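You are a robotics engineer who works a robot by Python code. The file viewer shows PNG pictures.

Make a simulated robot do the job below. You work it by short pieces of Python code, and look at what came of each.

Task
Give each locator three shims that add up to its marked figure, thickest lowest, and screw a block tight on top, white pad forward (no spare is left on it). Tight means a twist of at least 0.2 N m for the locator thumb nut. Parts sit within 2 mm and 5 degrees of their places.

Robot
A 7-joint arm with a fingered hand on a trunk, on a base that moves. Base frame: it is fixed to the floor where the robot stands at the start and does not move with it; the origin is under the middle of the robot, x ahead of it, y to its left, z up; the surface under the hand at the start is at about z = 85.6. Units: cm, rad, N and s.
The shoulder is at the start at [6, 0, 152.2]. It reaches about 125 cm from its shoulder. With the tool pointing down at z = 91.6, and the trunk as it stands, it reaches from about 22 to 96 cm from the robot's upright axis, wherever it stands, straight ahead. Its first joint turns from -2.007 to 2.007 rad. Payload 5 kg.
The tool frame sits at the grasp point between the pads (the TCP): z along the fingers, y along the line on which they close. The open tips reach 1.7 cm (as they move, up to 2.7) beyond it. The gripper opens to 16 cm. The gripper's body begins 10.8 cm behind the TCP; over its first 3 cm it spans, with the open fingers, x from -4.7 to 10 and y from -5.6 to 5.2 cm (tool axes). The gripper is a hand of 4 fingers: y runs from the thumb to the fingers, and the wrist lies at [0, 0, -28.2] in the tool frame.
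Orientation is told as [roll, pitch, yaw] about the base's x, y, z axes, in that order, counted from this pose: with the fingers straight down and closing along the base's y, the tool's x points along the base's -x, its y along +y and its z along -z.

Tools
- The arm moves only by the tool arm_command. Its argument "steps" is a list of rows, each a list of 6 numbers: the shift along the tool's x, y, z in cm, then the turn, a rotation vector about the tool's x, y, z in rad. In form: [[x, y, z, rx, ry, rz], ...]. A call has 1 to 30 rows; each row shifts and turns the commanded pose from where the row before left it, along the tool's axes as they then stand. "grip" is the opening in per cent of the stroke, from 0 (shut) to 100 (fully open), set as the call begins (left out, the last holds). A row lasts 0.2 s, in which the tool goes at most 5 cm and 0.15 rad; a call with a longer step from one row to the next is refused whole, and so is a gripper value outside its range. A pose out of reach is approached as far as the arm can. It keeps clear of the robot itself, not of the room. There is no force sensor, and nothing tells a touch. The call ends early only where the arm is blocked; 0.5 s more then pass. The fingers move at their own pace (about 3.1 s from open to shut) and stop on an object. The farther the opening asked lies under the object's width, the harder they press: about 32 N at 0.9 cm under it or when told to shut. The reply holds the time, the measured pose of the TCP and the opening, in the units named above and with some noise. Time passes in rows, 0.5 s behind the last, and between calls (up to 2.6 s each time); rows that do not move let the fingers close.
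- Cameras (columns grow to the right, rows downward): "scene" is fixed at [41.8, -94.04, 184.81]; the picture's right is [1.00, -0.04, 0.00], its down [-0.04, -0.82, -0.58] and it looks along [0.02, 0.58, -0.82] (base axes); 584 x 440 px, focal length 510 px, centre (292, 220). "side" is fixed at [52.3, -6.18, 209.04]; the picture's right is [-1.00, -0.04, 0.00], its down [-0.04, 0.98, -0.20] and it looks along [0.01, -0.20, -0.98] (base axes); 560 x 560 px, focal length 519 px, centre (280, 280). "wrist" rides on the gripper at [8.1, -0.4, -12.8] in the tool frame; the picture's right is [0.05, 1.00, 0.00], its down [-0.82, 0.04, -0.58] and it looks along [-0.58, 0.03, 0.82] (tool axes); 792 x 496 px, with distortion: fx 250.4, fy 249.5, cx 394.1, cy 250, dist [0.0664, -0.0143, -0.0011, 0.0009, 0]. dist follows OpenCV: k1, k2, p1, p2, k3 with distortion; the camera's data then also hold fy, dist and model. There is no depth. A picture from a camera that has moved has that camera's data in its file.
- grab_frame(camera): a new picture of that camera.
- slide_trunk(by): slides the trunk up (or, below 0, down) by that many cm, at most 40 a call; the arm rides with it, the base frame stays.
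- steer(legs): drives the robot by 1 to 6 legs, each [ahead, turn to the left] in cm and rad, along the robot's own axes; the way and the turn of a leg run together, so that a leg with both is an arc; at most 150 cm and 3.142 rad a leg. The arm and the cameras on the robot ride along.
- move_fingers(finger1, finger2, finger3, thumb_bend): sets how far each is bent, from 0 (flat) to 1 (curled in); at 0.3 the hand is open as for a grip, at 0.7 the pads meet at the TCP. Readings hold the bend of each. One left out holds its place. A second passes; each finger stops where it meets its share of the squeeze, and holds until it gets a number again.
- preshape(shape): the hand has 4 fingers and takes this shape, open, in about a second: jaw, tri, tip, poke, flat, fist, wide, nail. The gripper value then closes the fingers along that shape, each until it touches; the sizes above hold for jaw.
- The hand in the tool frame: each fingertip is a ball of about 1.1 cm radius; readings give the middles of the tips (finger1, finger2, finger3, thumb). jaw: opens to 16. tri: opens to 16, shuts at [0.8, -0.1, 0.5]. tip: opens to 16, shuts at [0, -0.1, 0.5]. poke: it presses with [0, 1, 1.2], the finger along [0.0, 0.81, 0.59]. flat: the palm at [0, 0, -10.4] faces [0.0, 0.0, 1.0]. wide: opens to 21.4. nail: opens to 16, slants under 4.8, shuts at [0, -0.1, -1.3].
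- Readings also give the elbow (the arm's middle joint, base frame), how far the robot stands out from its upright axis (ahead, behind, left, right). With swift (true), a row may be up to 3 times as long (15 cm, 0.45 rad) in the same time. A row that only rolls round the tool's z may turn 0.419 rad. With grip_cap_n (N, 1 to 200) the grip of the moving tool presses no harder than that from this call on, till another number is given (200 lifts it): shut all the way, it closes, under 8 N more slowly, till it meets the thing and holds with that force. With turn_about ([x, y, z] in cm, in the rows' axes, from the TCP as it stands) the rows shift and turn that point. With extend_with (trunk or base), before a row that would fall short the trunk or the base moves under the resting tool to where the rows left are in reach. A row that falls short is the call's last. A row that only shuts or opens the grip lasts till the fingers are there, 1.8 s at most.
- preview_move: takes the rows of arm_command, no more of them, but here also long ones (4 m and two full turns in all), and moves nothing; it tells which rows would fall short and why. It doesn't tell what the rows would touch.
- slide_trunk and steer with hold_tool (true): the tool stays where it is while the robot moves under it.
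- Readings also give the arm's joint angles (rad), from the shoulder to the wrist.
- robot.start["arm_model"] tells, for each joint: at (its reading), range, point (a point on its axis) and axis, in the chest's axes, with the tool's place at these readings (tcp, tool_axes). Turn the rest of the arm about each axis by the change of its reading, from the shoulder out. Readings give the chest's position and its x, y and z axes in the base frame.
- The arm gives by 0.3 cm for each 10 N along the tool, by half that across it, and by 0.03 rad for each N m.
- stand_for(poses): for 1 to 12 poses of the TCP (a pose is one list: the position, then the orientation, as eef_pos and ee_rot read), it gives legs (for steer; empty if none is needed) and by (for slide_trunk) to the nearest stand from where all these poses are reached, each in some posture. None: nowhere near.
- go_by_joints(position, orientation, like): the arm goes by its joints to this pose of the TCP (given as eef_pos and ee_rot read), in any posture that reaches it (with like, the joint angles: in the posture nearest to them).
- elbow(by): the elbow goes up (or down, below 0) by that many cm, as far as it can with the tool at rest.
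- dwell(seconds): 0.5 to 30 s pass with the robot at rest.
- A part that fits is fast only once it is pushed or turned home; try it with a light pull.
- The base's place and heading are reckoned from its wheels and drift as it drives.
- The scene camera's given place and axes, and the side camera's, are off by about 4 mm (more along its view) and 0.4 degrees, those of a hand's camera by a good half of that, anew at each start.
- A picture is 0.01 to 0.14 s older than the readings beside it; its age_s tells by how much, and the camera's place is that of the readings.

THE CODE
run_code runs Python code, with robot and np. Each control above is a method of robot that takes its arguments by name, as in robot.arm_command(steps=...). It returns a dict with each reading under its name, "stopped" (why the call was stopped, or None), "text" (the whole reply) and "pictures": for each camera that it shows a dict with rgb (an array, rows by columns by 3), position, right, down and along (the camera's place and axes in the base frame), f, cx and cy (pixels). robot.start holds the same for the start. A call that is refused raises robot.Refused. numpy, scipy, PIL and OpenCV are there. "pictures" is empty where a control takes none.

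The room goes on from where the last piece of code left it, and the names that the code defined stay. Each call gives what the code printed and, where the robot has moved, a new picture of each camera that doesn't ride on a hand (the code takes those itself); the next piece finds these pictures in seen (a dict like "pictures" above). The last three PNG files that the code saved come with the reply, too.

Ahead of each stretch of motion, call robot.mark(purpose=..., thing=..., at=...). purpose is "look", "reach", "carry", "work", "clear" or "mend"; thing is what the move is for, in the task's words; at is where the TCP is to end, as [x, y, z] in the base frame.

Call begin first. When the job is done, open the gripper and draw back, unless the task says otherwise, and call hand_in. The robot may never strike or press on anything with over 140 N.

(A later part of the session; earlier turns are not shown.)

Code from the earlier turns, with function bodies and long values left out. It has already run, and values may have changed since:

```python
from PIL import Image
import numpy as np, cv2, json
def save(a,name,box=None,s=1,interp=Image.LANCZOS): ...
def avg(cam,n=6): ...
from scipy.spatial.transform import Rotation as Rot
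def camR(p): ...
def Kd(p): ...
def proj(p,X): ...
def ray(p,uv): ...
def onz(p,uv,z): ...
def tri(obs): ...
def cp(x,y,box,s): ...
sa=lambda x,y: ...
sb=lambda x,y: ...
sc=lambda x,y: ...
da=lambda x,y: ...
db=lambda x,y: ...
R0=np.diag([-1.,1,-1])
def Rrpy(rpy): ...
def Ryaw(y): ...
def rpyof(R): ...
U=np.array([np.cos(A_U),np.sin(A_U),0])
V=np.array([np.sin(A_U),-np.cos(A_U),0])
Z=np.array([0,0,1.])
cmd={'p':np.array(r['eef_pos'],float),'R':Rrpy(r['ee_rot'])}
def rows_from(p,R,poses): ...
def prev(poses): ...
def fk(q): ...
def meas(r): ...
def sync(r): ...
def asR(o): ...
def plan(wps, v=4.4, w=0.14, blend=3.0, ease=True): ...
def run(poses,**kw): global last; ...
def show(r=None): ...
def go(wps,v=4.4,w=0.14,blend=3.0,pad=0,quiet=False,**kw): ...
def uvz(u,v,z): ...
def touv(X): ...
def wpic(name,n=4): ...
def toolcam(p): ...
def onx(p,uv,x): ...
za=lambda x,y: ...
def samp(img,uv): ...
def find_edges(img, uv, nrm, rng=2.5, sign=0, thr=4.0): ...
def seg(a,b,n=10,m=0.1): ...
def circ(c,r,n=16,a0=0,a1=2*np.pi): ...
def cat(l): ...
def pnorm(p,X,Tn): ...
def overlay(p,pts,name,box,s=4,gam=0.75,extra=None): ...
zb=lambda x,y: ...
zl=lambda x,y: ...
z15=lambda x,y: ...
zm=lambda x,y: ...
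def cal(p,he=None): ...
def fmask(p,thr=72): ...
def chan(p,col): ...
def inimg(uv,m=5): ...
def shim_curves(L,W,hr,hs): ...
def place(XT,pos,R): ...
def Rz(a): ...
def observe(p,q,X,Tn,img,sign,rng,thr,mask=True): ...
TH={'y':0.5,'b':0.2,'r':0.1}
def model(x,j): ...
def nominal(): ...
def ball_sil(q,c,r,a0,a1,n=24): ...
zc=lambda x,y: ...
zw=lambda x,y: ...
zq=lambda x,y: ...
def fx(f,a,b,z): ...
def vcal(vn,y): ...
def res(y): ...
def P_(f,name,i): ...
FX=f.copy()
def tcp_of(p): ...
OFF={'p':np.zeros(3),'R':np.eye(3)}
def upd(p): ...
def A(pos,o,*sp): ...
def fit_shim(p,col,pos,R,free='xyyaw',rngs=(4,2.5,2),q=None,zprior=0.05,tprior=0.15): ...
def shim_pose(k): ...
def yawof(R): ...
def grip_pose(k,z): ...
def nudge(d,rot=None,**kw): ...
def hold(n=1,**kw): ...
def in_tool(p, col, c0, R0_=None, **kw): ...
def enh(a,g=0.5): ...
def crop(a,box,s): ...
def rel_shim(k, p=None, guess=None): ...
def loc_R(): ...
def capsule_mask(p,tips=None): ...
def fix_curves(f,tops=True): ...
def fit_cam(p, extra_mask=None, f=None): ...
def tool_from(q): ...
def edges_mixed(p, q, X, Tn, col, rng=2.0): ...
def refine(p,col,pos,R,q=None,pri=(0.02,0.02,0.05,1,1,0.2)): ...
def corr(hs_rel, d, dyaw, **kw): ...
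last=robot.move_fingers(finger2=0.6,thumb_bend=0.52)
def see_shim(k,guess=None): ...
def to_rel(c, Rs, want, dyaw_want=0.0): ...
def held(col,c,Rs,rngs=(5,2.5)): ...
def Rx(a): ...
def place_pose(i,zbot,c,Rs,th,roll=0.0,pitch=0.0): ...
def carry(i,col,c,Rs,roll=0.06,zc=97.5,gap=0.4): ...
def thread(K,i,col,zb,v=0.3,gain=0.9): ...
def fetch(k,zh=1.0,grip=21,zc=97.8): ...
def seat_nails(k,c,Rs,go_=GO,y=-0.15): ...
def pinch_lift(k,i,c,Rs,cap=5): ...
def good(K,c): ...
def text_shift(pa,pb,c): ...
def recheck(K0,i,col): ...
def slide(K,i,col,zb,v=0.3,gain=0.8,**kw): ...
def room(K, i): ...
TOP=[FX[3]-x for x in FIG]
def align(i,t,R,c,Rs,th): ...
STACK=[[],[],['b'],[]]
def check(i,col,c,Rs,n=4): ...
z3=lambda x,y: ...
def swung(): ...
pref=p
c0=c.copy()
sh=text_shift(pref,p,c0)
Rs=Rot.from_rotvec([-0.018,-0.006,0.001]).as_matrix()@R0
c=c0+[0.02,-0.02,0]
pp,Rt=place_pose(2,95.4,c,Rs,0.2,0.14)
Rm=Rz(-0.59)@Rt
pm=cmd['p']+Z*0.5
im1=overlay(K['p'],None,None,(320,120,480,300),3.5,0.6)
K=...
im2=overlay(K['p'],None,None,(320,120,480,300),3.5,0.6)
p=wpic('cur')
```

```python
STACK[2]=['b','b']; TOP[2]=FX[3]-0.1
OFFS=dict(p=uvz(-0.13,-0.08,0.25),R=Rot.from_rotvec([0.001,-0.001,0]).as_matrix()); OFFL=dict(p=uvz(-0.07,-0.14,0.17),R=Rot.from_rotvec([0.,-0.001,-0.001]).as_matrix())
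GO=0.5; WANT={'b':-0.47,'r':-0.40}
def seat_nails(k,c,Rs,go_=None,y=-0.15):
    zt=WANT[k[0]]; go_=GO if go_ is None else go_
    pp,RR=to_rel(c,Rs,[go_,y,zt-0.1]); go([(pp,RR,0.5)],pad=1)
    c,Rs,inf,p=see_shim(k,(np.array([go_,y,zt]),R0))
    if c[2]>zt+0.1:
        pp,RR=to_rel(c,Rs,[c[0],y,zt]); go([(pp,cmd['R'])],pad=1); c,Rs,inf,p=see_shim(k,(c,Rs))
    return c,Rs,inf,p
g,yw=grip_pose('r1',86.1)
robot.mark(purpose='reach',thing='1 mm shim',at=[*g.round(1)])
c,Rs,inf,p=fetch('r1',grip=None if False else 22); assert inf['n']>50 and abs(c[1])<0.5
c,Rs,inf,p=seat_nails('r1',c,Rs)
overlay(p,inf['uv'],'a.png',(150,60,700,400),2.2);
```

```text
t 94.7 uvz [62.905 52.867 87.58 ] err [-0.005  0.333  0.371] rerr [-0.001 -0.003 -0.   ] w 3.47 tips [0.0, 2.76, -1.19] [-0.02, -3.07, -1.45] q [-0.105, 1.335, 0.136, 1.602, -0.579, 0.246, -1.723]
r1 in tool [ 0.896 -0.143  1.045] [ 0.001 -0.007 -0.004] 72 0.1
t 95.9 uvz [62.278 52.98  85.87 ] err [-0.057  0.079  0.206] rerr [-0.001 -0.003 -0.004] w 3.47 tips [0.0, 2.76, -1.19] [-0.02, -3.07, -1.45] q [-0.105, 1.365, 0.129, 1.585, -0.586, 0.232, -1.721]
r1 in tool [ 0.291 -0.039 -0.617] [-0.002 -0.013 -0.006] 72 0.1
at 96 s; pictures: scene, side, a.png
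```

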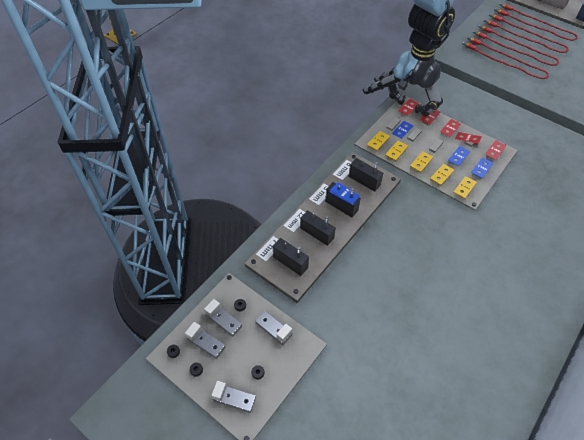

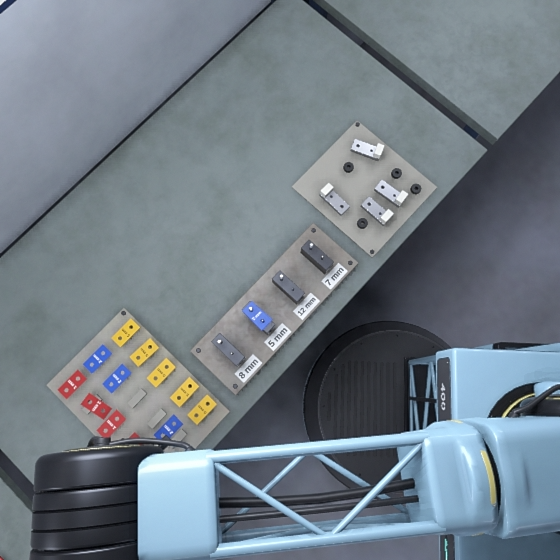

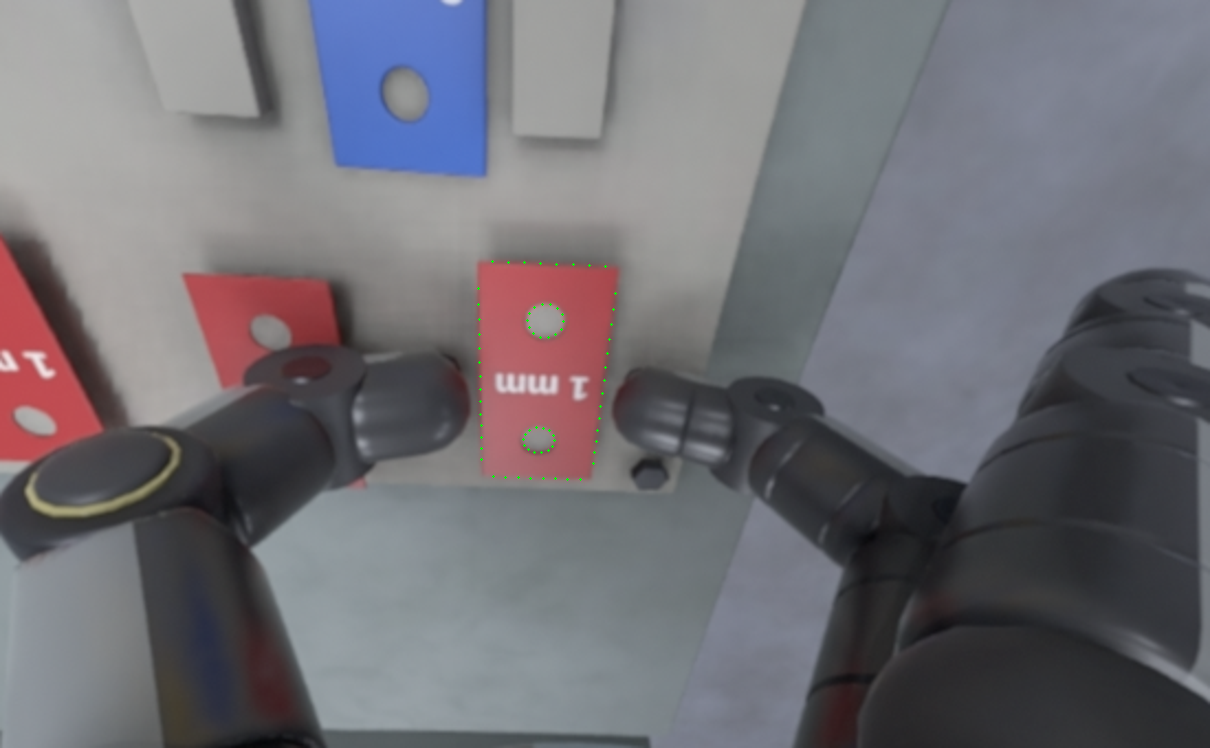

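```python
c,Rs,inf,p,ok=pinch_lift('r1',2,c,Rs)
if ok:
    K=carry(2,'r',c,Rs,roll=0.14,gap=0.55); p=K['p']; inf=K['inf']; print(good(K,c),'room',room(K,2))
overlay(p,inf['uv'],'a.png',(300,120,500,300),5,0.6); print(last['fingertips'])
```

```text
t 97.4 uvz [62.283 53.016 86.05 ] err [-0.027  0.059  0.386] rerr [-0.001 -0.003 -0.004] w 2.32 tips [-0.01, 2.0, -1.29] [-0.04, -2.5, -1.5] q [-0.105, 1.361, 0.129, 1.587, -0.586, 0.23, -1.721]
t 98.8 uvz [62.331 53.027 88.35 ] err [0.013 0.089 0.286] rerr [-0.001 -0.003 -0.004] w 1.9 tips [-0.02, 1.9, -1.2] [0.05, -2.35, -1.44] q [-0.099, 1.318, 0.136, 1.623, -0.588, 0.241, -1.719]
[0.23, 0.71, 0.21, 0.55]
held [ 0.312 -0.178 -0.307] [-0.018 -0.003 -0.007] 56 0.08
t 102.4 uvz [21.703 58.781 95.18 ] err [-0.069 -0.024  0.018] rerr [ 0.001 -0.001 -0.001] w 1.85 tips [-0.02, 1.9, -1.2] [0.05, -2.35, -1.44] q [0.7, 1.143, 0.113, 2.155, -0.23, -0.168, -1.281]
held [ 0.26  -0.188 -0.19 ] [-0.006 -0.01  -0.002] 56 0.09 | cam 116 0.11 off [-0.128 -0.144  0.102] [ 0.001 -0.     0.001]
stud hole z 95.34 off [ 0.062 -0.049]  pin hole z 95.31 off [ 0.046 -0.05 ]
True room 2.4000000000000004
[[3.0, 10.09, 0.16], [-0.02, 1.9, -1.2], [-2.97, 10.14, 0.18], [0.05, -2.35, -1.44]]
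at 102 s; pictures: scene, side, a.png
```

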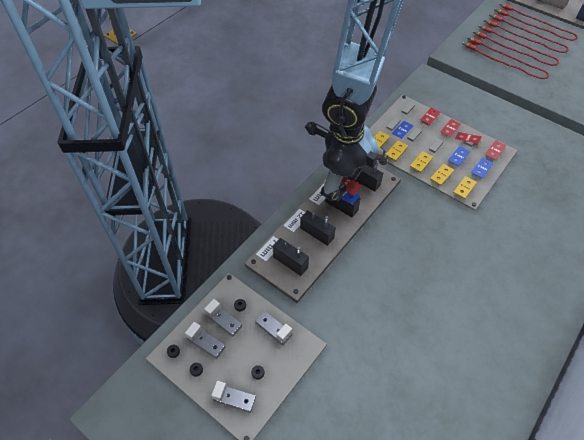

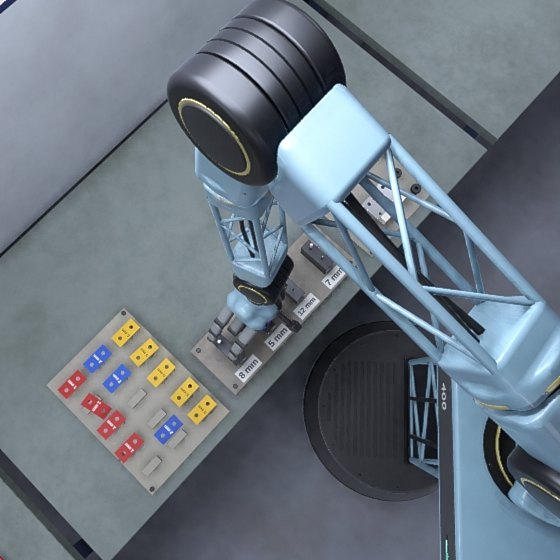

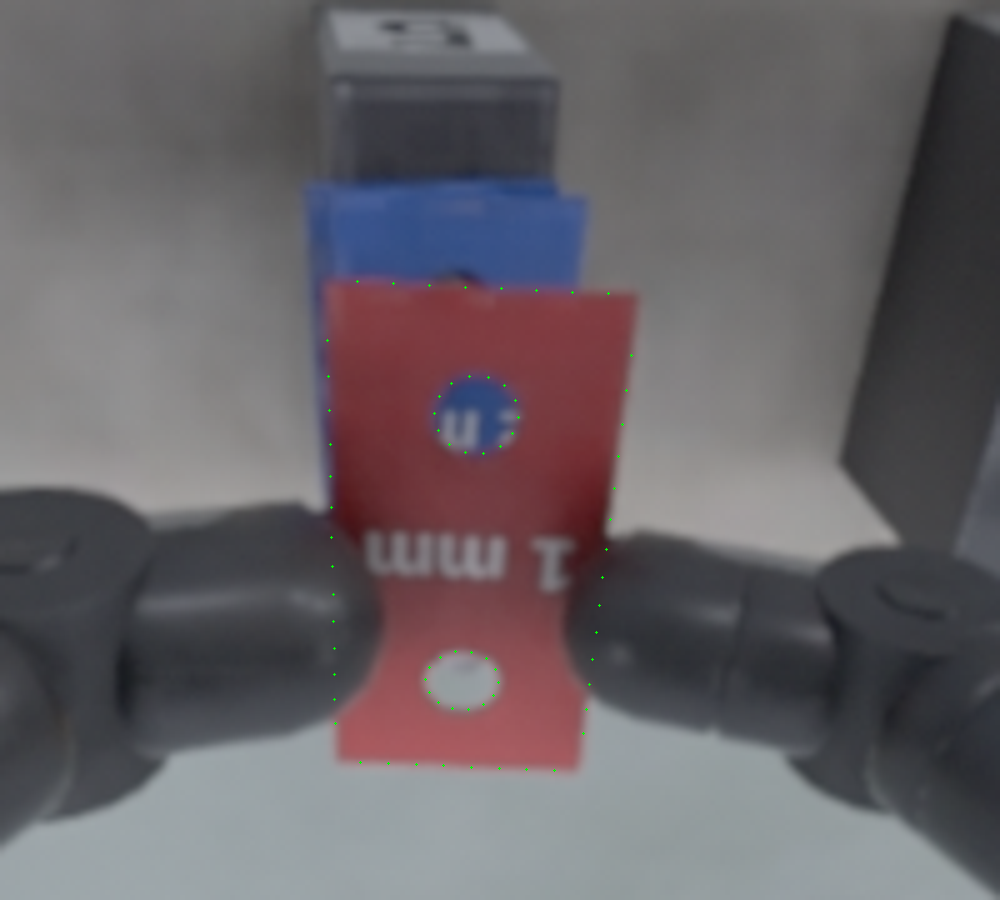

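```python
def insert(K,i,col,c_pick,zend=92.9,grip=22):
    if c_pick is not None:
        K['c']=K['c']+0.4*np.array([c_pick[0]-K['c'][0],0,np.clip(c_pick[2]-K['c'][2],-0.12,0.12)])*[0.6,1,1]
        K['hs'],K['ds'],K['dy']=align(i,K['t'],K['R'],K['c'],K['Rs'],TH[col])
    K['ds']=K['ds']+U*0.02
    K=slide(K,i,col,94.45,v=0.3,gain=0.85); ims=[overlay(K['p'],None,None,(320,120,480,300),2.5,0.6)]
    if K['ok']:
        K['ds']=K['ds']+U*0.03
        K=slide(K,i,col,zend,v=0.6,gain=0.5); ims.append(overlay(K['p'],None,None,(320,120,480,300),2.5,0.6))
        if K['ok']:
            robot.mark(purpose='clear',thing={'b':'2','r':'1','y':'5'}[col]+' mm shim',at=[*fx(FX,10*i,-1.2,97.8).round(1)])
            hold(1,grip=grip,grip_cap_n=200); ims.append(overlay(wpic('cur'),None,None,(320,120,480,300),2.5,0.6))
            STACK[i].append(col); TOP[i]+=TH[col]
    Image.fromarray(np.hstack(ims)).save('a.png'); print(K['ok'],STACK); return K
K=insert(K,2,'r',c)
```

```text
stud hole z 95.39 off [ 0.069 -0.037]  pin hole z 95.36 off [ 0.052 -0.037]
t 103.9 uvz [21.783 58.844 94.47 ] err [ 0.011 -0.078  0.249] rerr [ 0.001 -0.001 -0.005] w 1.84 tips [-0.02, 1.9, -1.2] [0.03, -2.42, -1.27] q [0.695, 1.161, 0.11, 2.142, -0.23, -0.173, -1.278]
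text moved px [-0.5   -0.125] 0.99 | cam 112 0.1 off [-0.001 -0.051  0.177]
stud hole z 94.52 off [-0.128 -0.098]  pin hole z 94.49 off [-0.146 -0.098]
t 105.1 uvz [21.777 58.823 92.7  ] err [ 0.063 -0.06   0.103] rerr [ 0.001 -0.002 -0.006] w 1.84 tips [-0.02, 1.9, -1.2] [0.03, -2.42, -1.27] q [0.691, 1.197, 0.105, 2.119, -0.236, -0.185, -1.278]
text moved px [0. 0.] 1.0 | cam 108 0.08 off [ 0.006 -0.071  0.14 ]
stud hole z 92.87 off [-0.083 -0.029]  pin hole z 92.83 off [-0.098 -0.029]
t 106.1 uvz [21.758 58.8   92.73 ] err [ 0.033 -0.06   0.133] rerr [ 0.001 -0.002 -0.006] w 3.48 tips [0.03, 2.87, -1.25] [0.09, -3.14, -1.38] q [0.691, 1.196, 0.105, 2.121, -0.236, -0.187, -1.278]
True [[], [], ['b', 'b', 'r'], []]
at 106 s; pictures: scene, side, a.png
```

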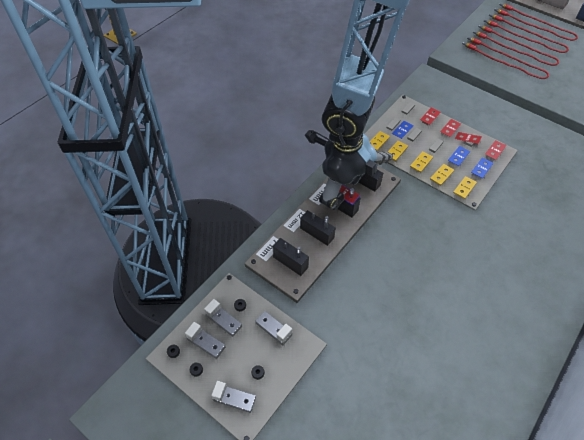

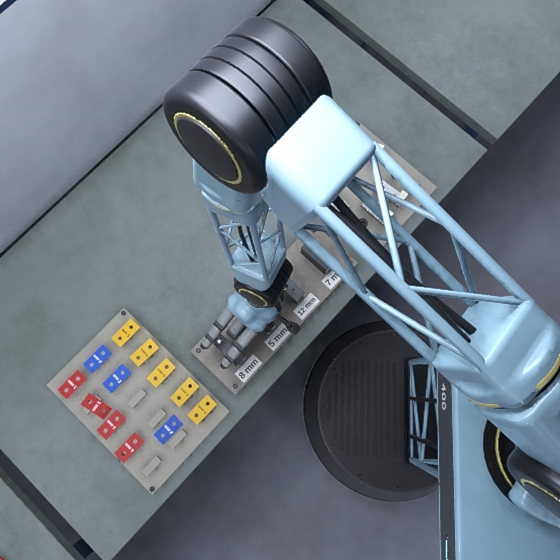

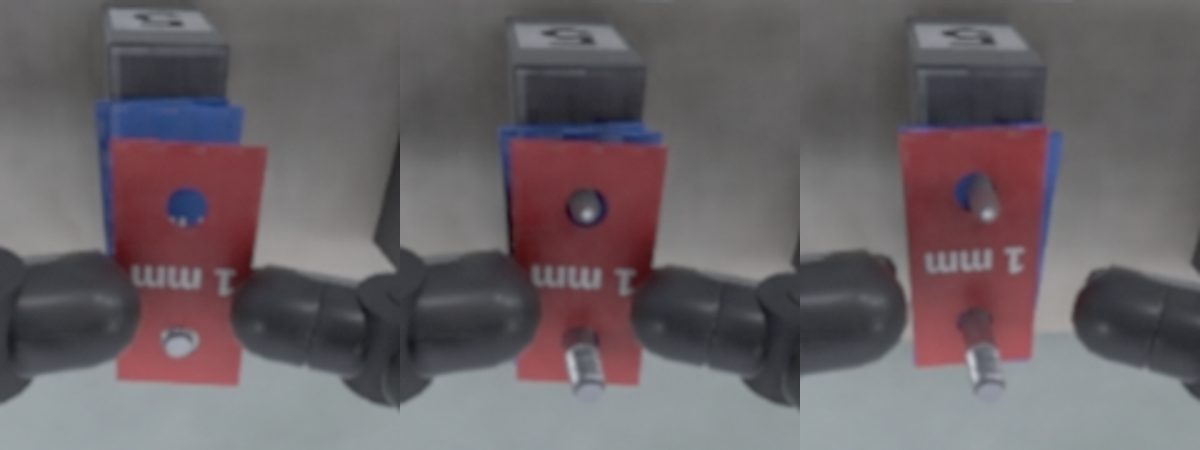

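```python
def fetch(k,zh=1.0,grip=22,zc=97.8,go_=None):
    OFF.update(OFFS); c,R=shim_pose(k); g=c+R[:,0]*(GO if go_ is None else go_)+Z*zh; yw=yawof(R); s=touv(cmd['p']); e=touv(g)
    w=[(uvz(s[0]+0.3,s[1],zc+0.3),cmd['R'],2.5)] if s[2]<96 else []
    w+=[A(uvz(min(41,e[0]-5),s[1]+(e[1]-s[1])*0.65,zc),yw-0.4),A(g+Z*3.5-U*0.5,yw),A(g,yw,1.4)]
    go(w,blend=2.5,grip=grip,grip_cap_n=200,pad=1); return see_shim(k)
WANT['y']=-0.38; GO=0.35
g,yw=grip_pose('y1',86.5)
robot.mark(purpose='reach',thing='5 mm shim',at=[*g.round(1)])
c,Rs,inf,p=fetch('y1'); assert inf['n']>50 and abs(c[1])<0.5
pp,RR=to_rel(c,Rs,[0.2,-0.1,-0.42]); go([(pp,RR,0.5)],pad=1)
c,Rs,inf,p=see_shim('y1',(np.array([0.2,-0.1,-0.38]),R0))
overlay(p,inf['uv'],'a.png',(220,110,580,350),3.3);
```

```text
t 110.0 uvz [45.88  53.384 87.66 ] err [-0.072  0.003  0.051] rerr [0.    0.002 0.001] w 3.5 tips [0.03, 2.87, -1.25] [0.09, -3.14, -1.38] q [-0.04, 1.286, -0.033, 1.897, -0.689, -0.049, -1.695]
y1 in tool [ 0.572 -0.098  0.904] [-0.002 -0.013  0.001] 69 0.07
t 111.0 uvz [45.63  53.492 86.51 ] err [0.097 0.021 0.224] rerr [-0.001  0.001  0.002] w 3.53 tips [0.03, 2.87, -1.25] [0.09, -3.14, -1.38] q [-0.04, 1.312, -0.04, 1.88, -0.691, -0.061, -1.695]
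y1 in tool [ 0.307  0.039 -0.428] [ 0.003 -0.001 -0.001] 70 0.05
at 111 s; pictures: scene, side, a.png
```

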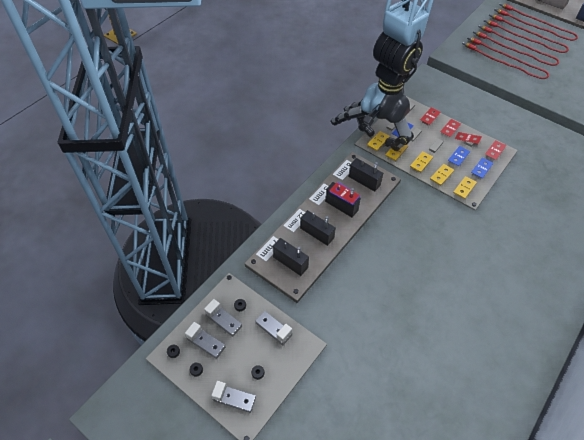

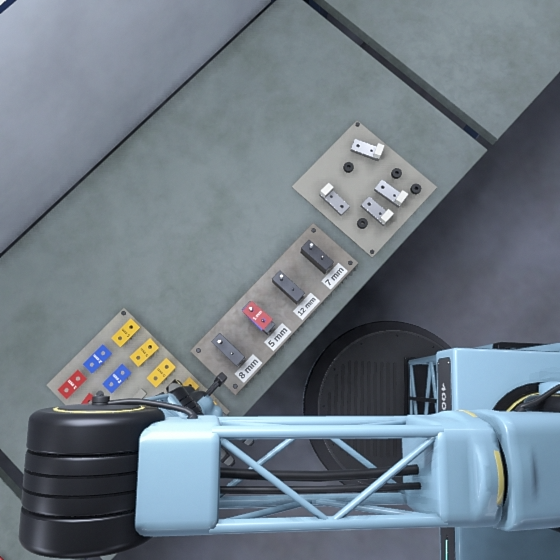

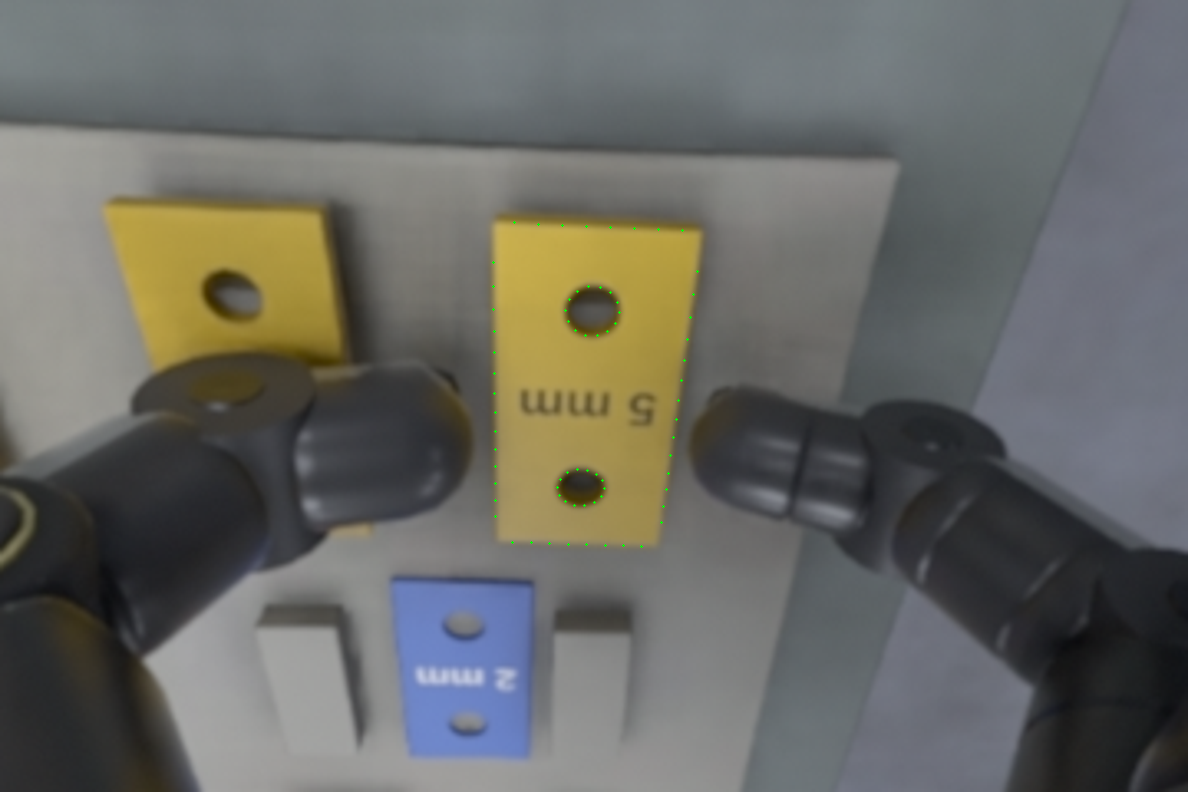

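```python
c,Rs,inf,p,ok=pinch_lift('y1',3,c,Rs,cap=7.5); print(ok)
overlay(p,inf['uv'],'a.png',(220,110,580,350),3.3);
```

```text
t 112.9 uvz [45.623 53.498 86.52 ] err [0.097 0.011 0.234] rerr [-0.001  0.001  0.002] w 2.37 tips [0.02, 2.05, -1.18] [0.06, -2.6, -1.31] q [-0.04, 1.311, -0.04, 1.88, -0.691, -0.061, -1.695]
t 114.4 uvz [45.708 53.491 88.78 ] err [0.147 0.081 0.094] rerr [ 0.     0.002 -0.001] w 2.36 tips [0.02, 2.05, -1.18] [0.06, -2.6, -1.31] q [-0.035, 1.265, -0.033, 1.918, -0.698, -0.049, -1.693]
[0.27, 0.7, 0.26, 0.53]
held [ 0.237 -0.165 -0.289] [-0.012 -0.015  0.005] 45 0.09
True
at 114 s; pictures: scene, side, a.png
```

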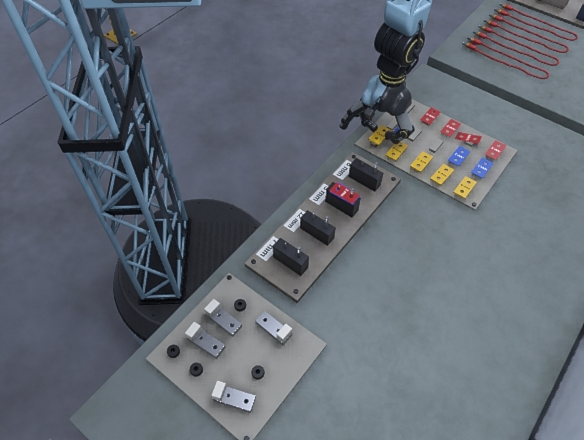

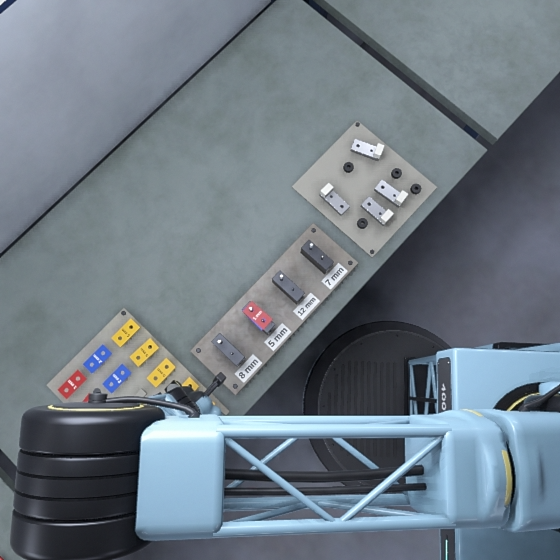

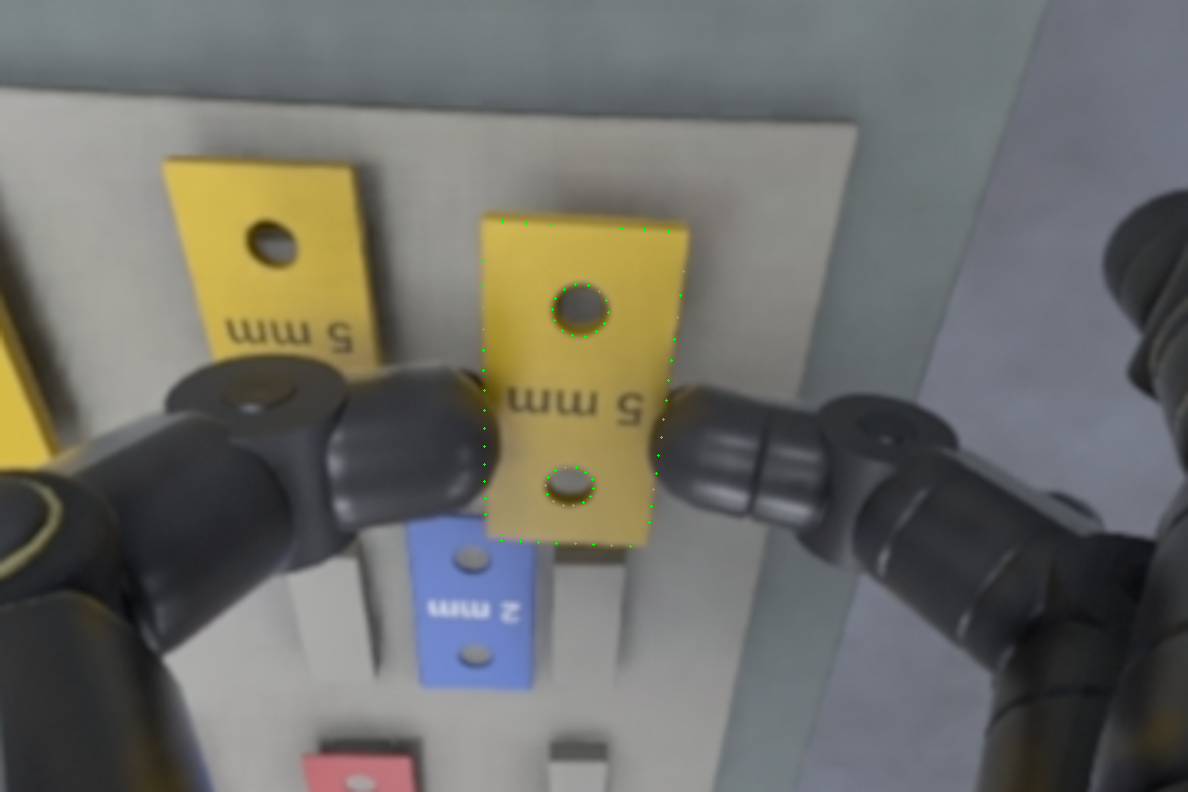

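```python
pref=p; last=robot.dwell(seconds=1.0); show(); print(last['bend'])
c2,Rs2,inf,p=held('y',c,Rs); print(text_shift(pref,p,c))
```

```text
t 115.4 uvz [45.708 53.491 88.82 ] err [0.147 0.081 0.134] rerr [-0.  0.  0.] w 2.36 tips [0.02, 2.05, -1.18] [0.06, -2.6, -1.31] q [-0.033, 1.264, -0.033, 1.918, -0.7, -0.049, -1.693]
[0.27, 0.7, 0.26, 0.53]
held [ 0.237 -0.167 -0.294] [-0.012 -0.014  0.005] 44 0.11
(array([0., 0.]), 0.9990785121917725)
at 115 s; pictures: scene, side
```

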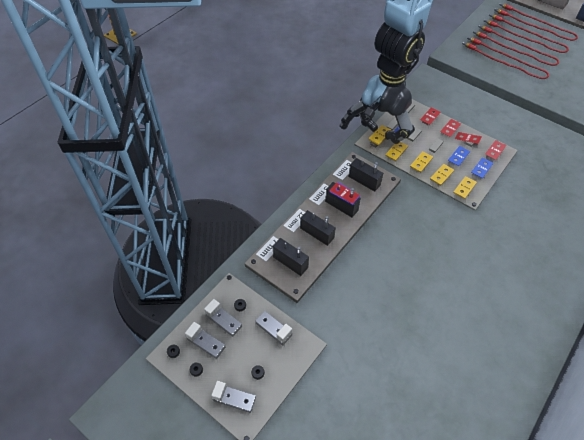

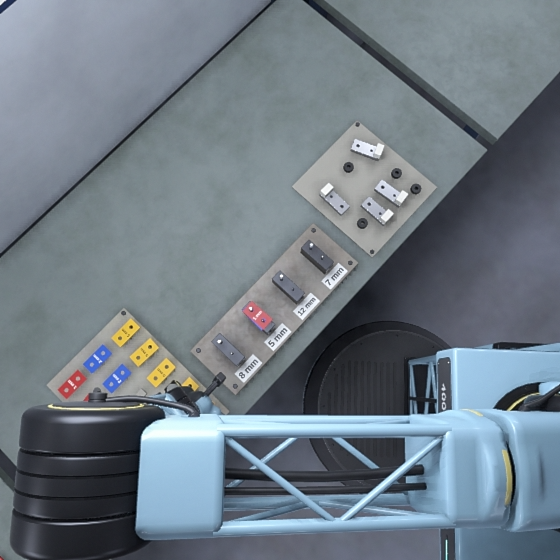

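```python
K=carry(3,'y',c,Rs,roll=-0.012,gap=0.45); p=K['p']; inf=K['inf']; print(good(K,c))
overlay(p,inf['uv'],'a.png',(150,0,650,330),2.4,0.6,extra=proj(K['q'],fix_curves(FX)[0])); print(last['fingertips'])
```

```text
t 118.8 uvz [31.836 58.745 95.56 ] err [0.048 0.102 0.128] rerr [ 0.003 -0.002  0.002] w 2.32 tips [0.02, 2.05, -1.18] [0.06, -2.6, -1.31] q [0.274, 1.124, -0.016, 2.077, -0.12, -0.054, -1.028]
held [ 0.259 -0.165 -0.303] [ 0.003 -0.015  0.007] 46 0.09 | cam 97 0.09 off [ 0.006 -0.022  0.063] [0.002 0.001 0.003]
stud hole z 95.32 off [-0.071 -0.096]  pin hole z 95.28 off [-0.064 -0.096]
True
[[2.94, 9.61, 0.45], [0.02, 2.05, -1.18], [-3.02, 9.47, 0.38], [0.06, -2.6, -1.31]]
at 119 s; pictures: scene, side, a.png
```

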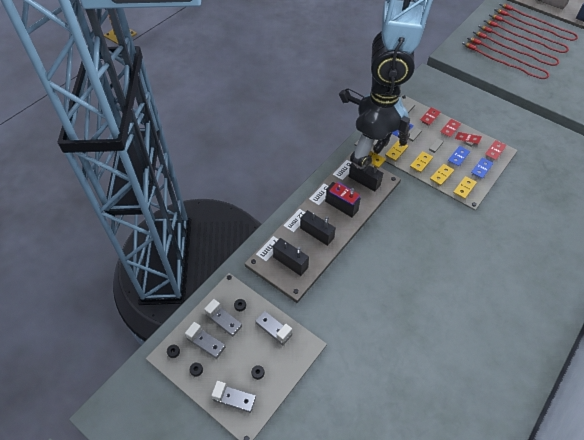

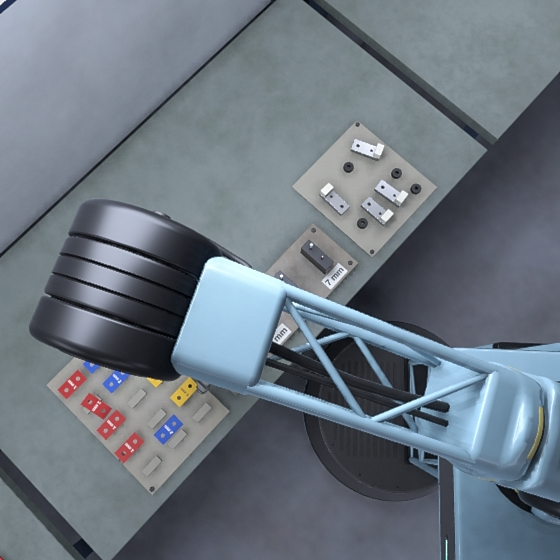

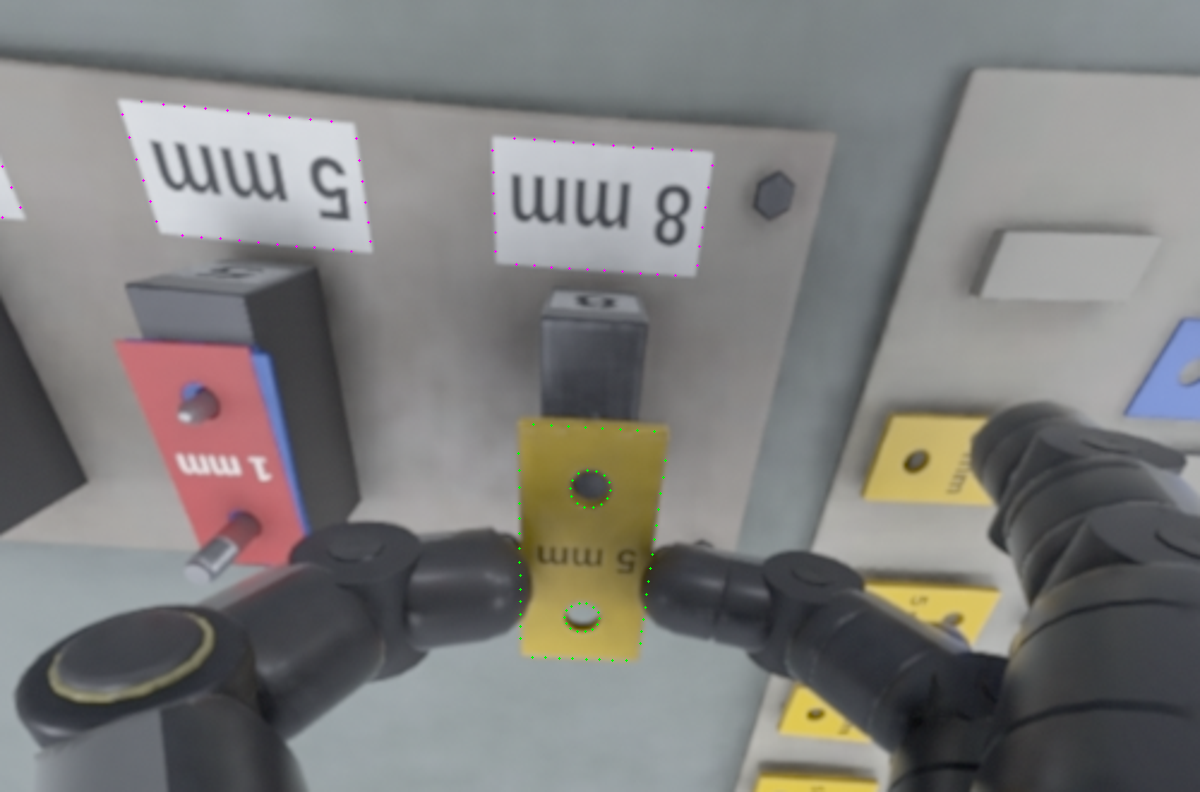

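```python
K=slide(K,3,'y',94.4,v=0.3,gain=0.85); ims=[overlay(K['p'],None,None,(320,120,480,300),2.5,0.6)]
if K['ok']: K=slide(K,3,'y',92.75,v=0.6,gain=0.5); ims.append(overlay(K['p'],None,None,(320,120,480,300),2.5,0.6))
if K['ok']: K=slide(K,3,'y',91.5,v=0.25,gain=0.5,grip_cap_n=14); ims.append(overlay(K['p'],None,None,(320,120,480,300),2.5,0.6)); print(last['bend'],last['fingertips'])
Image.fromarray(np.hstack(ims)).save('a.png'); print(K['ok'])
```

```text
t 120.1 uvz [31.641 58.779 94.64 ] err [ 0.047 -0.077  0.131] rerr [ 0.002 -0.002 -0.004] w 2.32 tips [0.02, 2.05, -1.18] [0.06, -2.6, -1.31] q [0.271, 1.143, -0.017, 2.066, -0.115, -0.063, -1.021]
text moved px [-0.375 -0.625] 0.99 | cam 96 0.09 off [ 0.099 -0.065  0.125]
stud hole z 94.46 off [-0.092  0.03 ]  pin hole z 94.42 off [-0.117  0.03 ]
t 121.3 uvz [31.823 58.73  92.84 ] err [0.15  0.142 0.044] rerr [ 0.004 -0.003 -0.001] w 2.3 tips [0.02, 2.05, -1.18] [0.06, -2.6, -1.31] q [0.271, 1.18, -0.019, 2.042, -0.122, -0.075, -1.023]
text moved px [ 0.   -0.25] 0.99 | cam 91 0.09 off [0.121 0.023 0.093]
stud hole z 92.72 off [-0.075 -0.074]  pin hole z 92.67 off [-0.071 -0.074]
t 122.6 uvz [31.744 58.823 92.53 ] err [0.222 0.026 0.952] rerr [ 0.001 -0.004 -0.002] w 2.55 tips [-0.01, 2.21, -1.28] [-0.03, -2.58, -1.49] q [0.271, 1.189, -0.019, 2.037, -0.122, -0.08, -1.021]
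text moved px [1.25  1.875] 0.97 | cam 90 0.08 off [0.062 0.069 0.969]
stud hole z 92.38 off [ 0.023 -0.083]  pin hole z 92.32 off [ 0.022 -0.084]
[0.27, 0.7, 0.26, 0.53] [[2.94, 9.61, 0.45], [-0.01, 2.21, -1.28], [-2.98, 9.49, 0.47], [-0.03, -2.58, -1.49]]
True
at 123 s; pictures: scene, side, a.png
```

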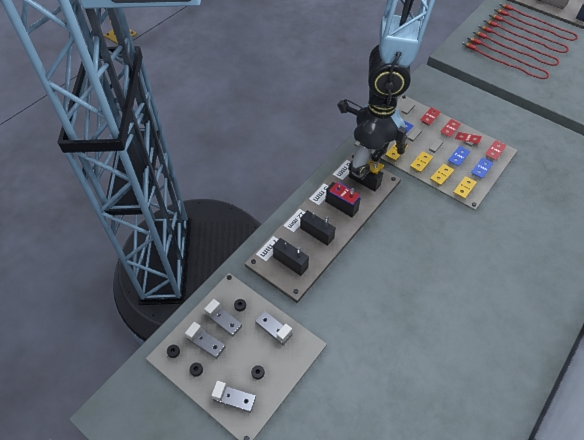

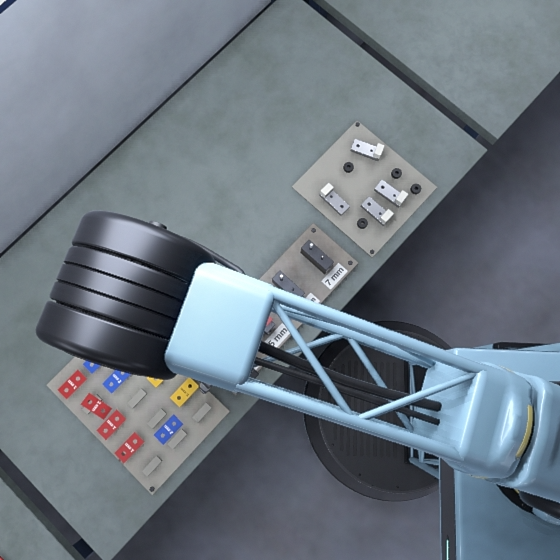

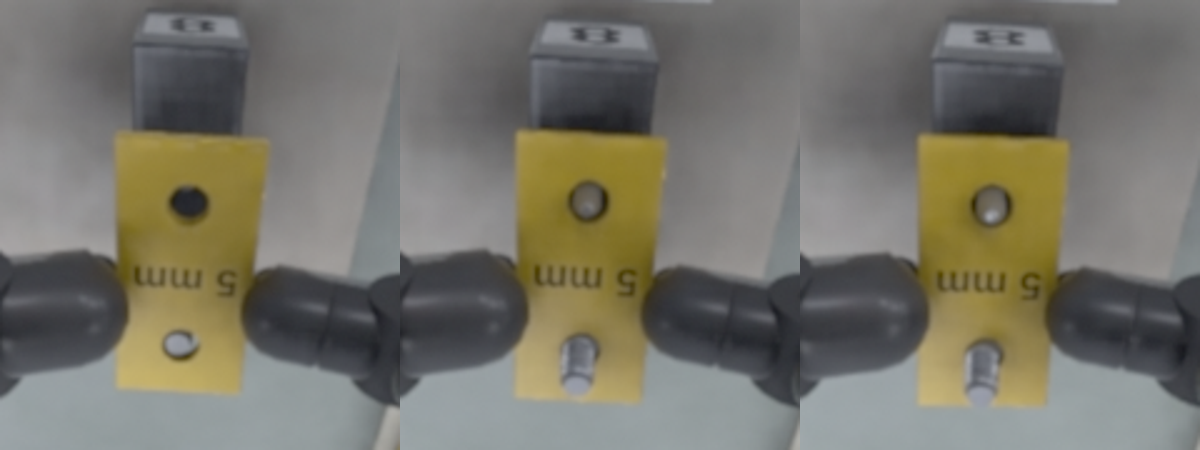

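```python
K2=check(3,'y',K['c']+[0,0.07,-0.15],K['Rs']); print('world tilt',Rot.from_matrix(loc_R().T@K2['R']@K2['Rs']).as_rotvec())
overlay(K2['p'],K2['inf']['uv'],'a.png',(340,150,450,290),7,0.6);
overlay(K2['p'],None,'b.png',(0,0,792,496),1.5,0.6);
```

```text
held [ 0.332 -0.108 -0.504] [ 0.043 -0.246  0.002] 42 0.09 | cam 90 0.09 off [0.062 0.069 0.968] [ 0.001 -0.002 -0.001]
stud hole z 93.01 off [-0.04  -0.071]  pin hole z 92.13 off [ 0.005 -0.18 ]
world tilt [-0.053 -0.247  0.006]
at 123 s; pictures: a.png, b.png
```

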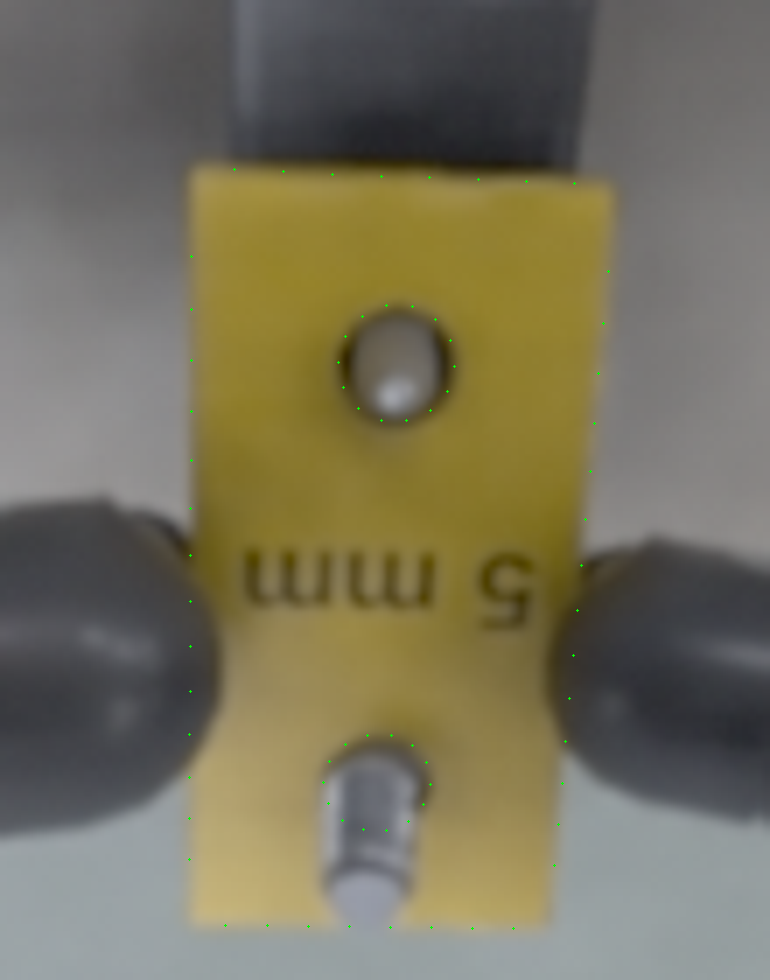

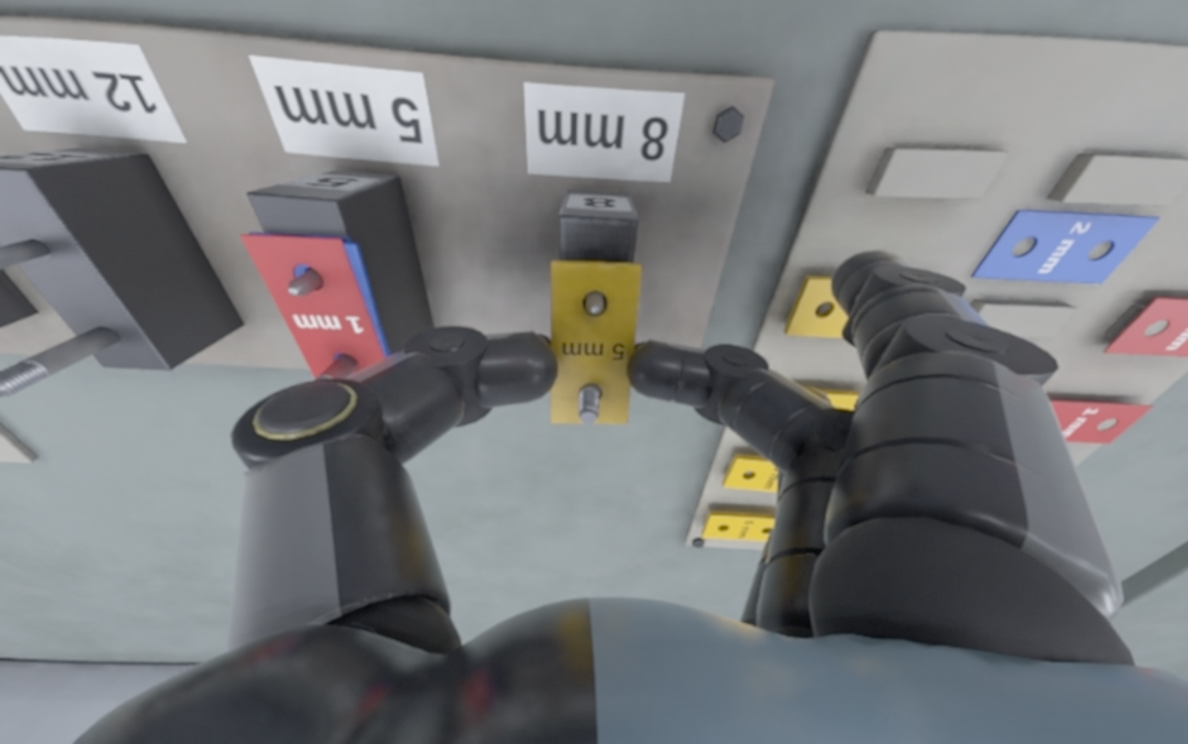

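```python
robot.mark(purpose='mend',thing='5 mm shim',at=[*fx(FX,30,-1.4,93.0).round(1)])
nudge(Z*1.3-V*0.03,v=0.35,pad=1,grip_cap_n=7.5)
def check2(i,col,c,Rs):
    p=wpic('cur'); capsule_mask(p); q,i2=fit_cam(p); t,R=tool_from(q)
    m=np.zeros((496,792),np.uint8); s0=fx(FX,10*i,0,94.97); hz=(t+R@c)[2]
    a,b=proj(q,np.array([np.r_[s0[:2],min(hz,94.9)],s0])); cv2.line(m,tuple(a.astype(int)),tuple(b.astype(int)),1,17); p['fm']=p['fm']|(m>0)
    best=None
    for pit in(0,-0.12,-0.24):
        R1=Rot.from_rotvec([0,pit,0]).as_matrix()@Rot.from_rotvec(Rot.from_matrix(Rs@R0).as_rotvec()*[1,0,1]).as_matrix()@R0; c1=c
        for _ in range(3): c1,R1,inf=refine(p,col,c1,R1,pri=(0.02,0.02,1.0,2,1,0.2))
        sc=inf['n']-100*inf['res']
        if best is None or sc>best[0]: best=(sc,c1,R1,inf)
    _,c,Rs,inf=best
    print('held',c,Rot.from_matrix(Rs@R0).as_rotvec(),inf['n'],round(inf['res'],2),'off',touv(t-cmd['p']),'world tilt',Rot.from_matrix(loc_R().T@R@Rs).as_rotvec())
    hs,ds,dy=align(i,t,R,c,Rs,TH[col]); return dict(p=p,c=c,Rs=Rs,inf=inf,q=q,t=t,R=R,hs=hs,ds=ds,dy=dy)
K=check2(3,'y',K2['c'],K2['Rs'])
overlay(K['p'],K['inf']['uv'],'a.png',(340,150,450,290),7,0.6);
```

```text
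t 124.0 uvz [31.558 58.574 93.   ] err [-0.066  0.026  0.122] rerr [ 0.005 -0.001  0.001] w 2.21 tips [-0.05, 2.13, -1.1] [0.03, -2.63, -1.4] q [0.271, 1.176, -0.019, 2.047, -0.126, -0.077, -1.019]
held [ 0.273 -0.161 -0.291] [ 0.059 -0.176  0.   ] 43 0.09 off [ 0.081 -0.012  0.155] world tilt [-0.07  -0.175  0.009]
stud hole z 93.15 off [ 0.    -0.012]  pin hole z 92.52 off [ 0.055 -0.067]
at 124 s; pictures: scene, side, a.png
```

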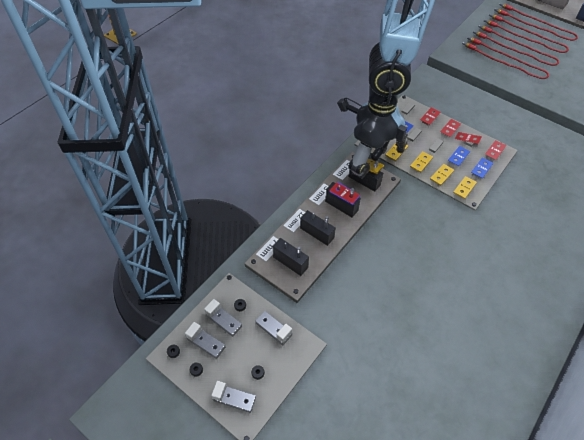

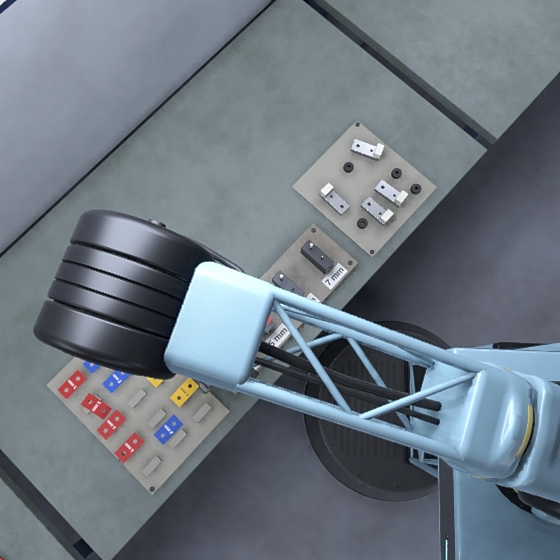

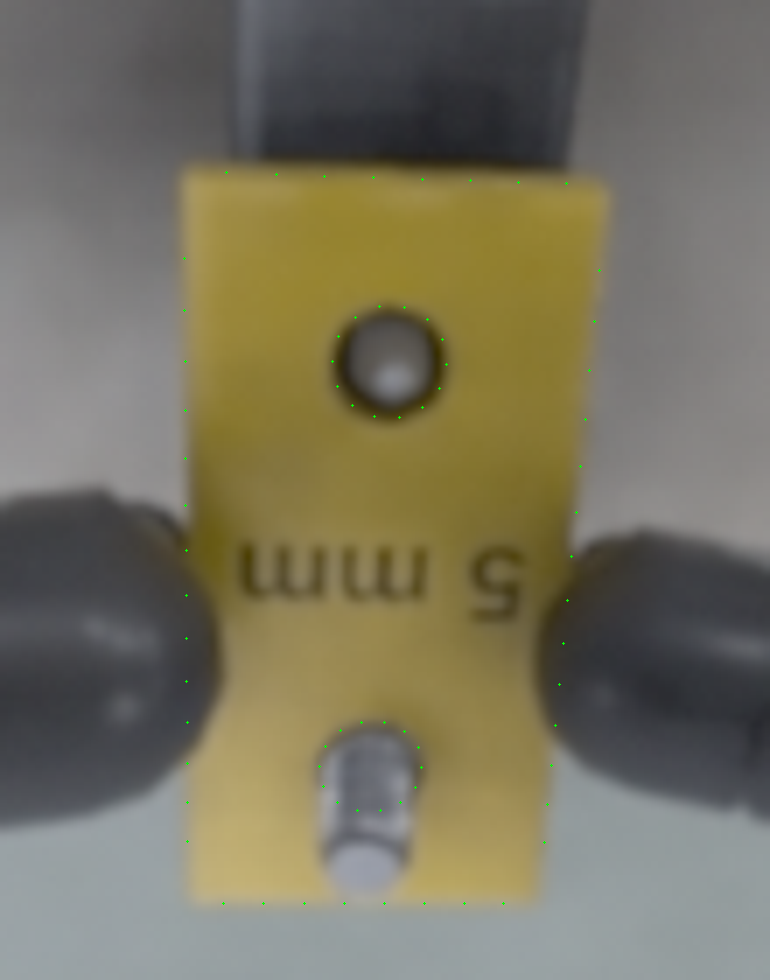

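```python
def level(K,i,col,frac=1.0,dz=0.0):
    Rw=K['R']@K['Rs']; Q=Rot.from_rotvec(Rot.from_matrix(loc_R()@Rw.T).as_rotvec()*frac).as_matrix()
    piv=K['R']@(K['c']+K['Rs']@np.array([0,0,-TH[col]/2])); tgt=fx(FX,10*i,-1.8,(K['t']+piv)[2]+dz)
    d=tgt-(K['t']+piv); print('shift',touv(d))
    return go([(cmd['p']+d+piv-Q@piv,Q@cmd['R'])],w=0.05,pad=1)
level(K,3,'y')
K=check2(3,'y',K['c'],K['Rs'])
overlay(K['p'],K['inf']['uv'],'a.png',(340,150,450,290),7,0.6);
```

```text
shift [0.01  0.004 0.   ]
t 125.4 uvz [31.847 58.604 93.06 ] err [0.14  0.214 0.209] rerr [ 0.003  0.001 -0.004] w 2.2 tips [-0.05, 2.13, -1.1] [0.03, -2.63, -1.4] q [0.478, 1.201, 0.126, 1.951, -0.065, 0.145, -1.213]
held [ 0.265 -0.159 -0.288] [ 0.035 -0.181 -0.003] 43 0.1 off [ 0.078 -0.021  0.107] world tilt [ 0.022 -0.005 -0.004]
stud hole z 92.79 off [-0.005  0.   ]  pin hole z 92.77 off [-0.019  0.   ]
at 125 s; pictures: scene, side, a.png
```

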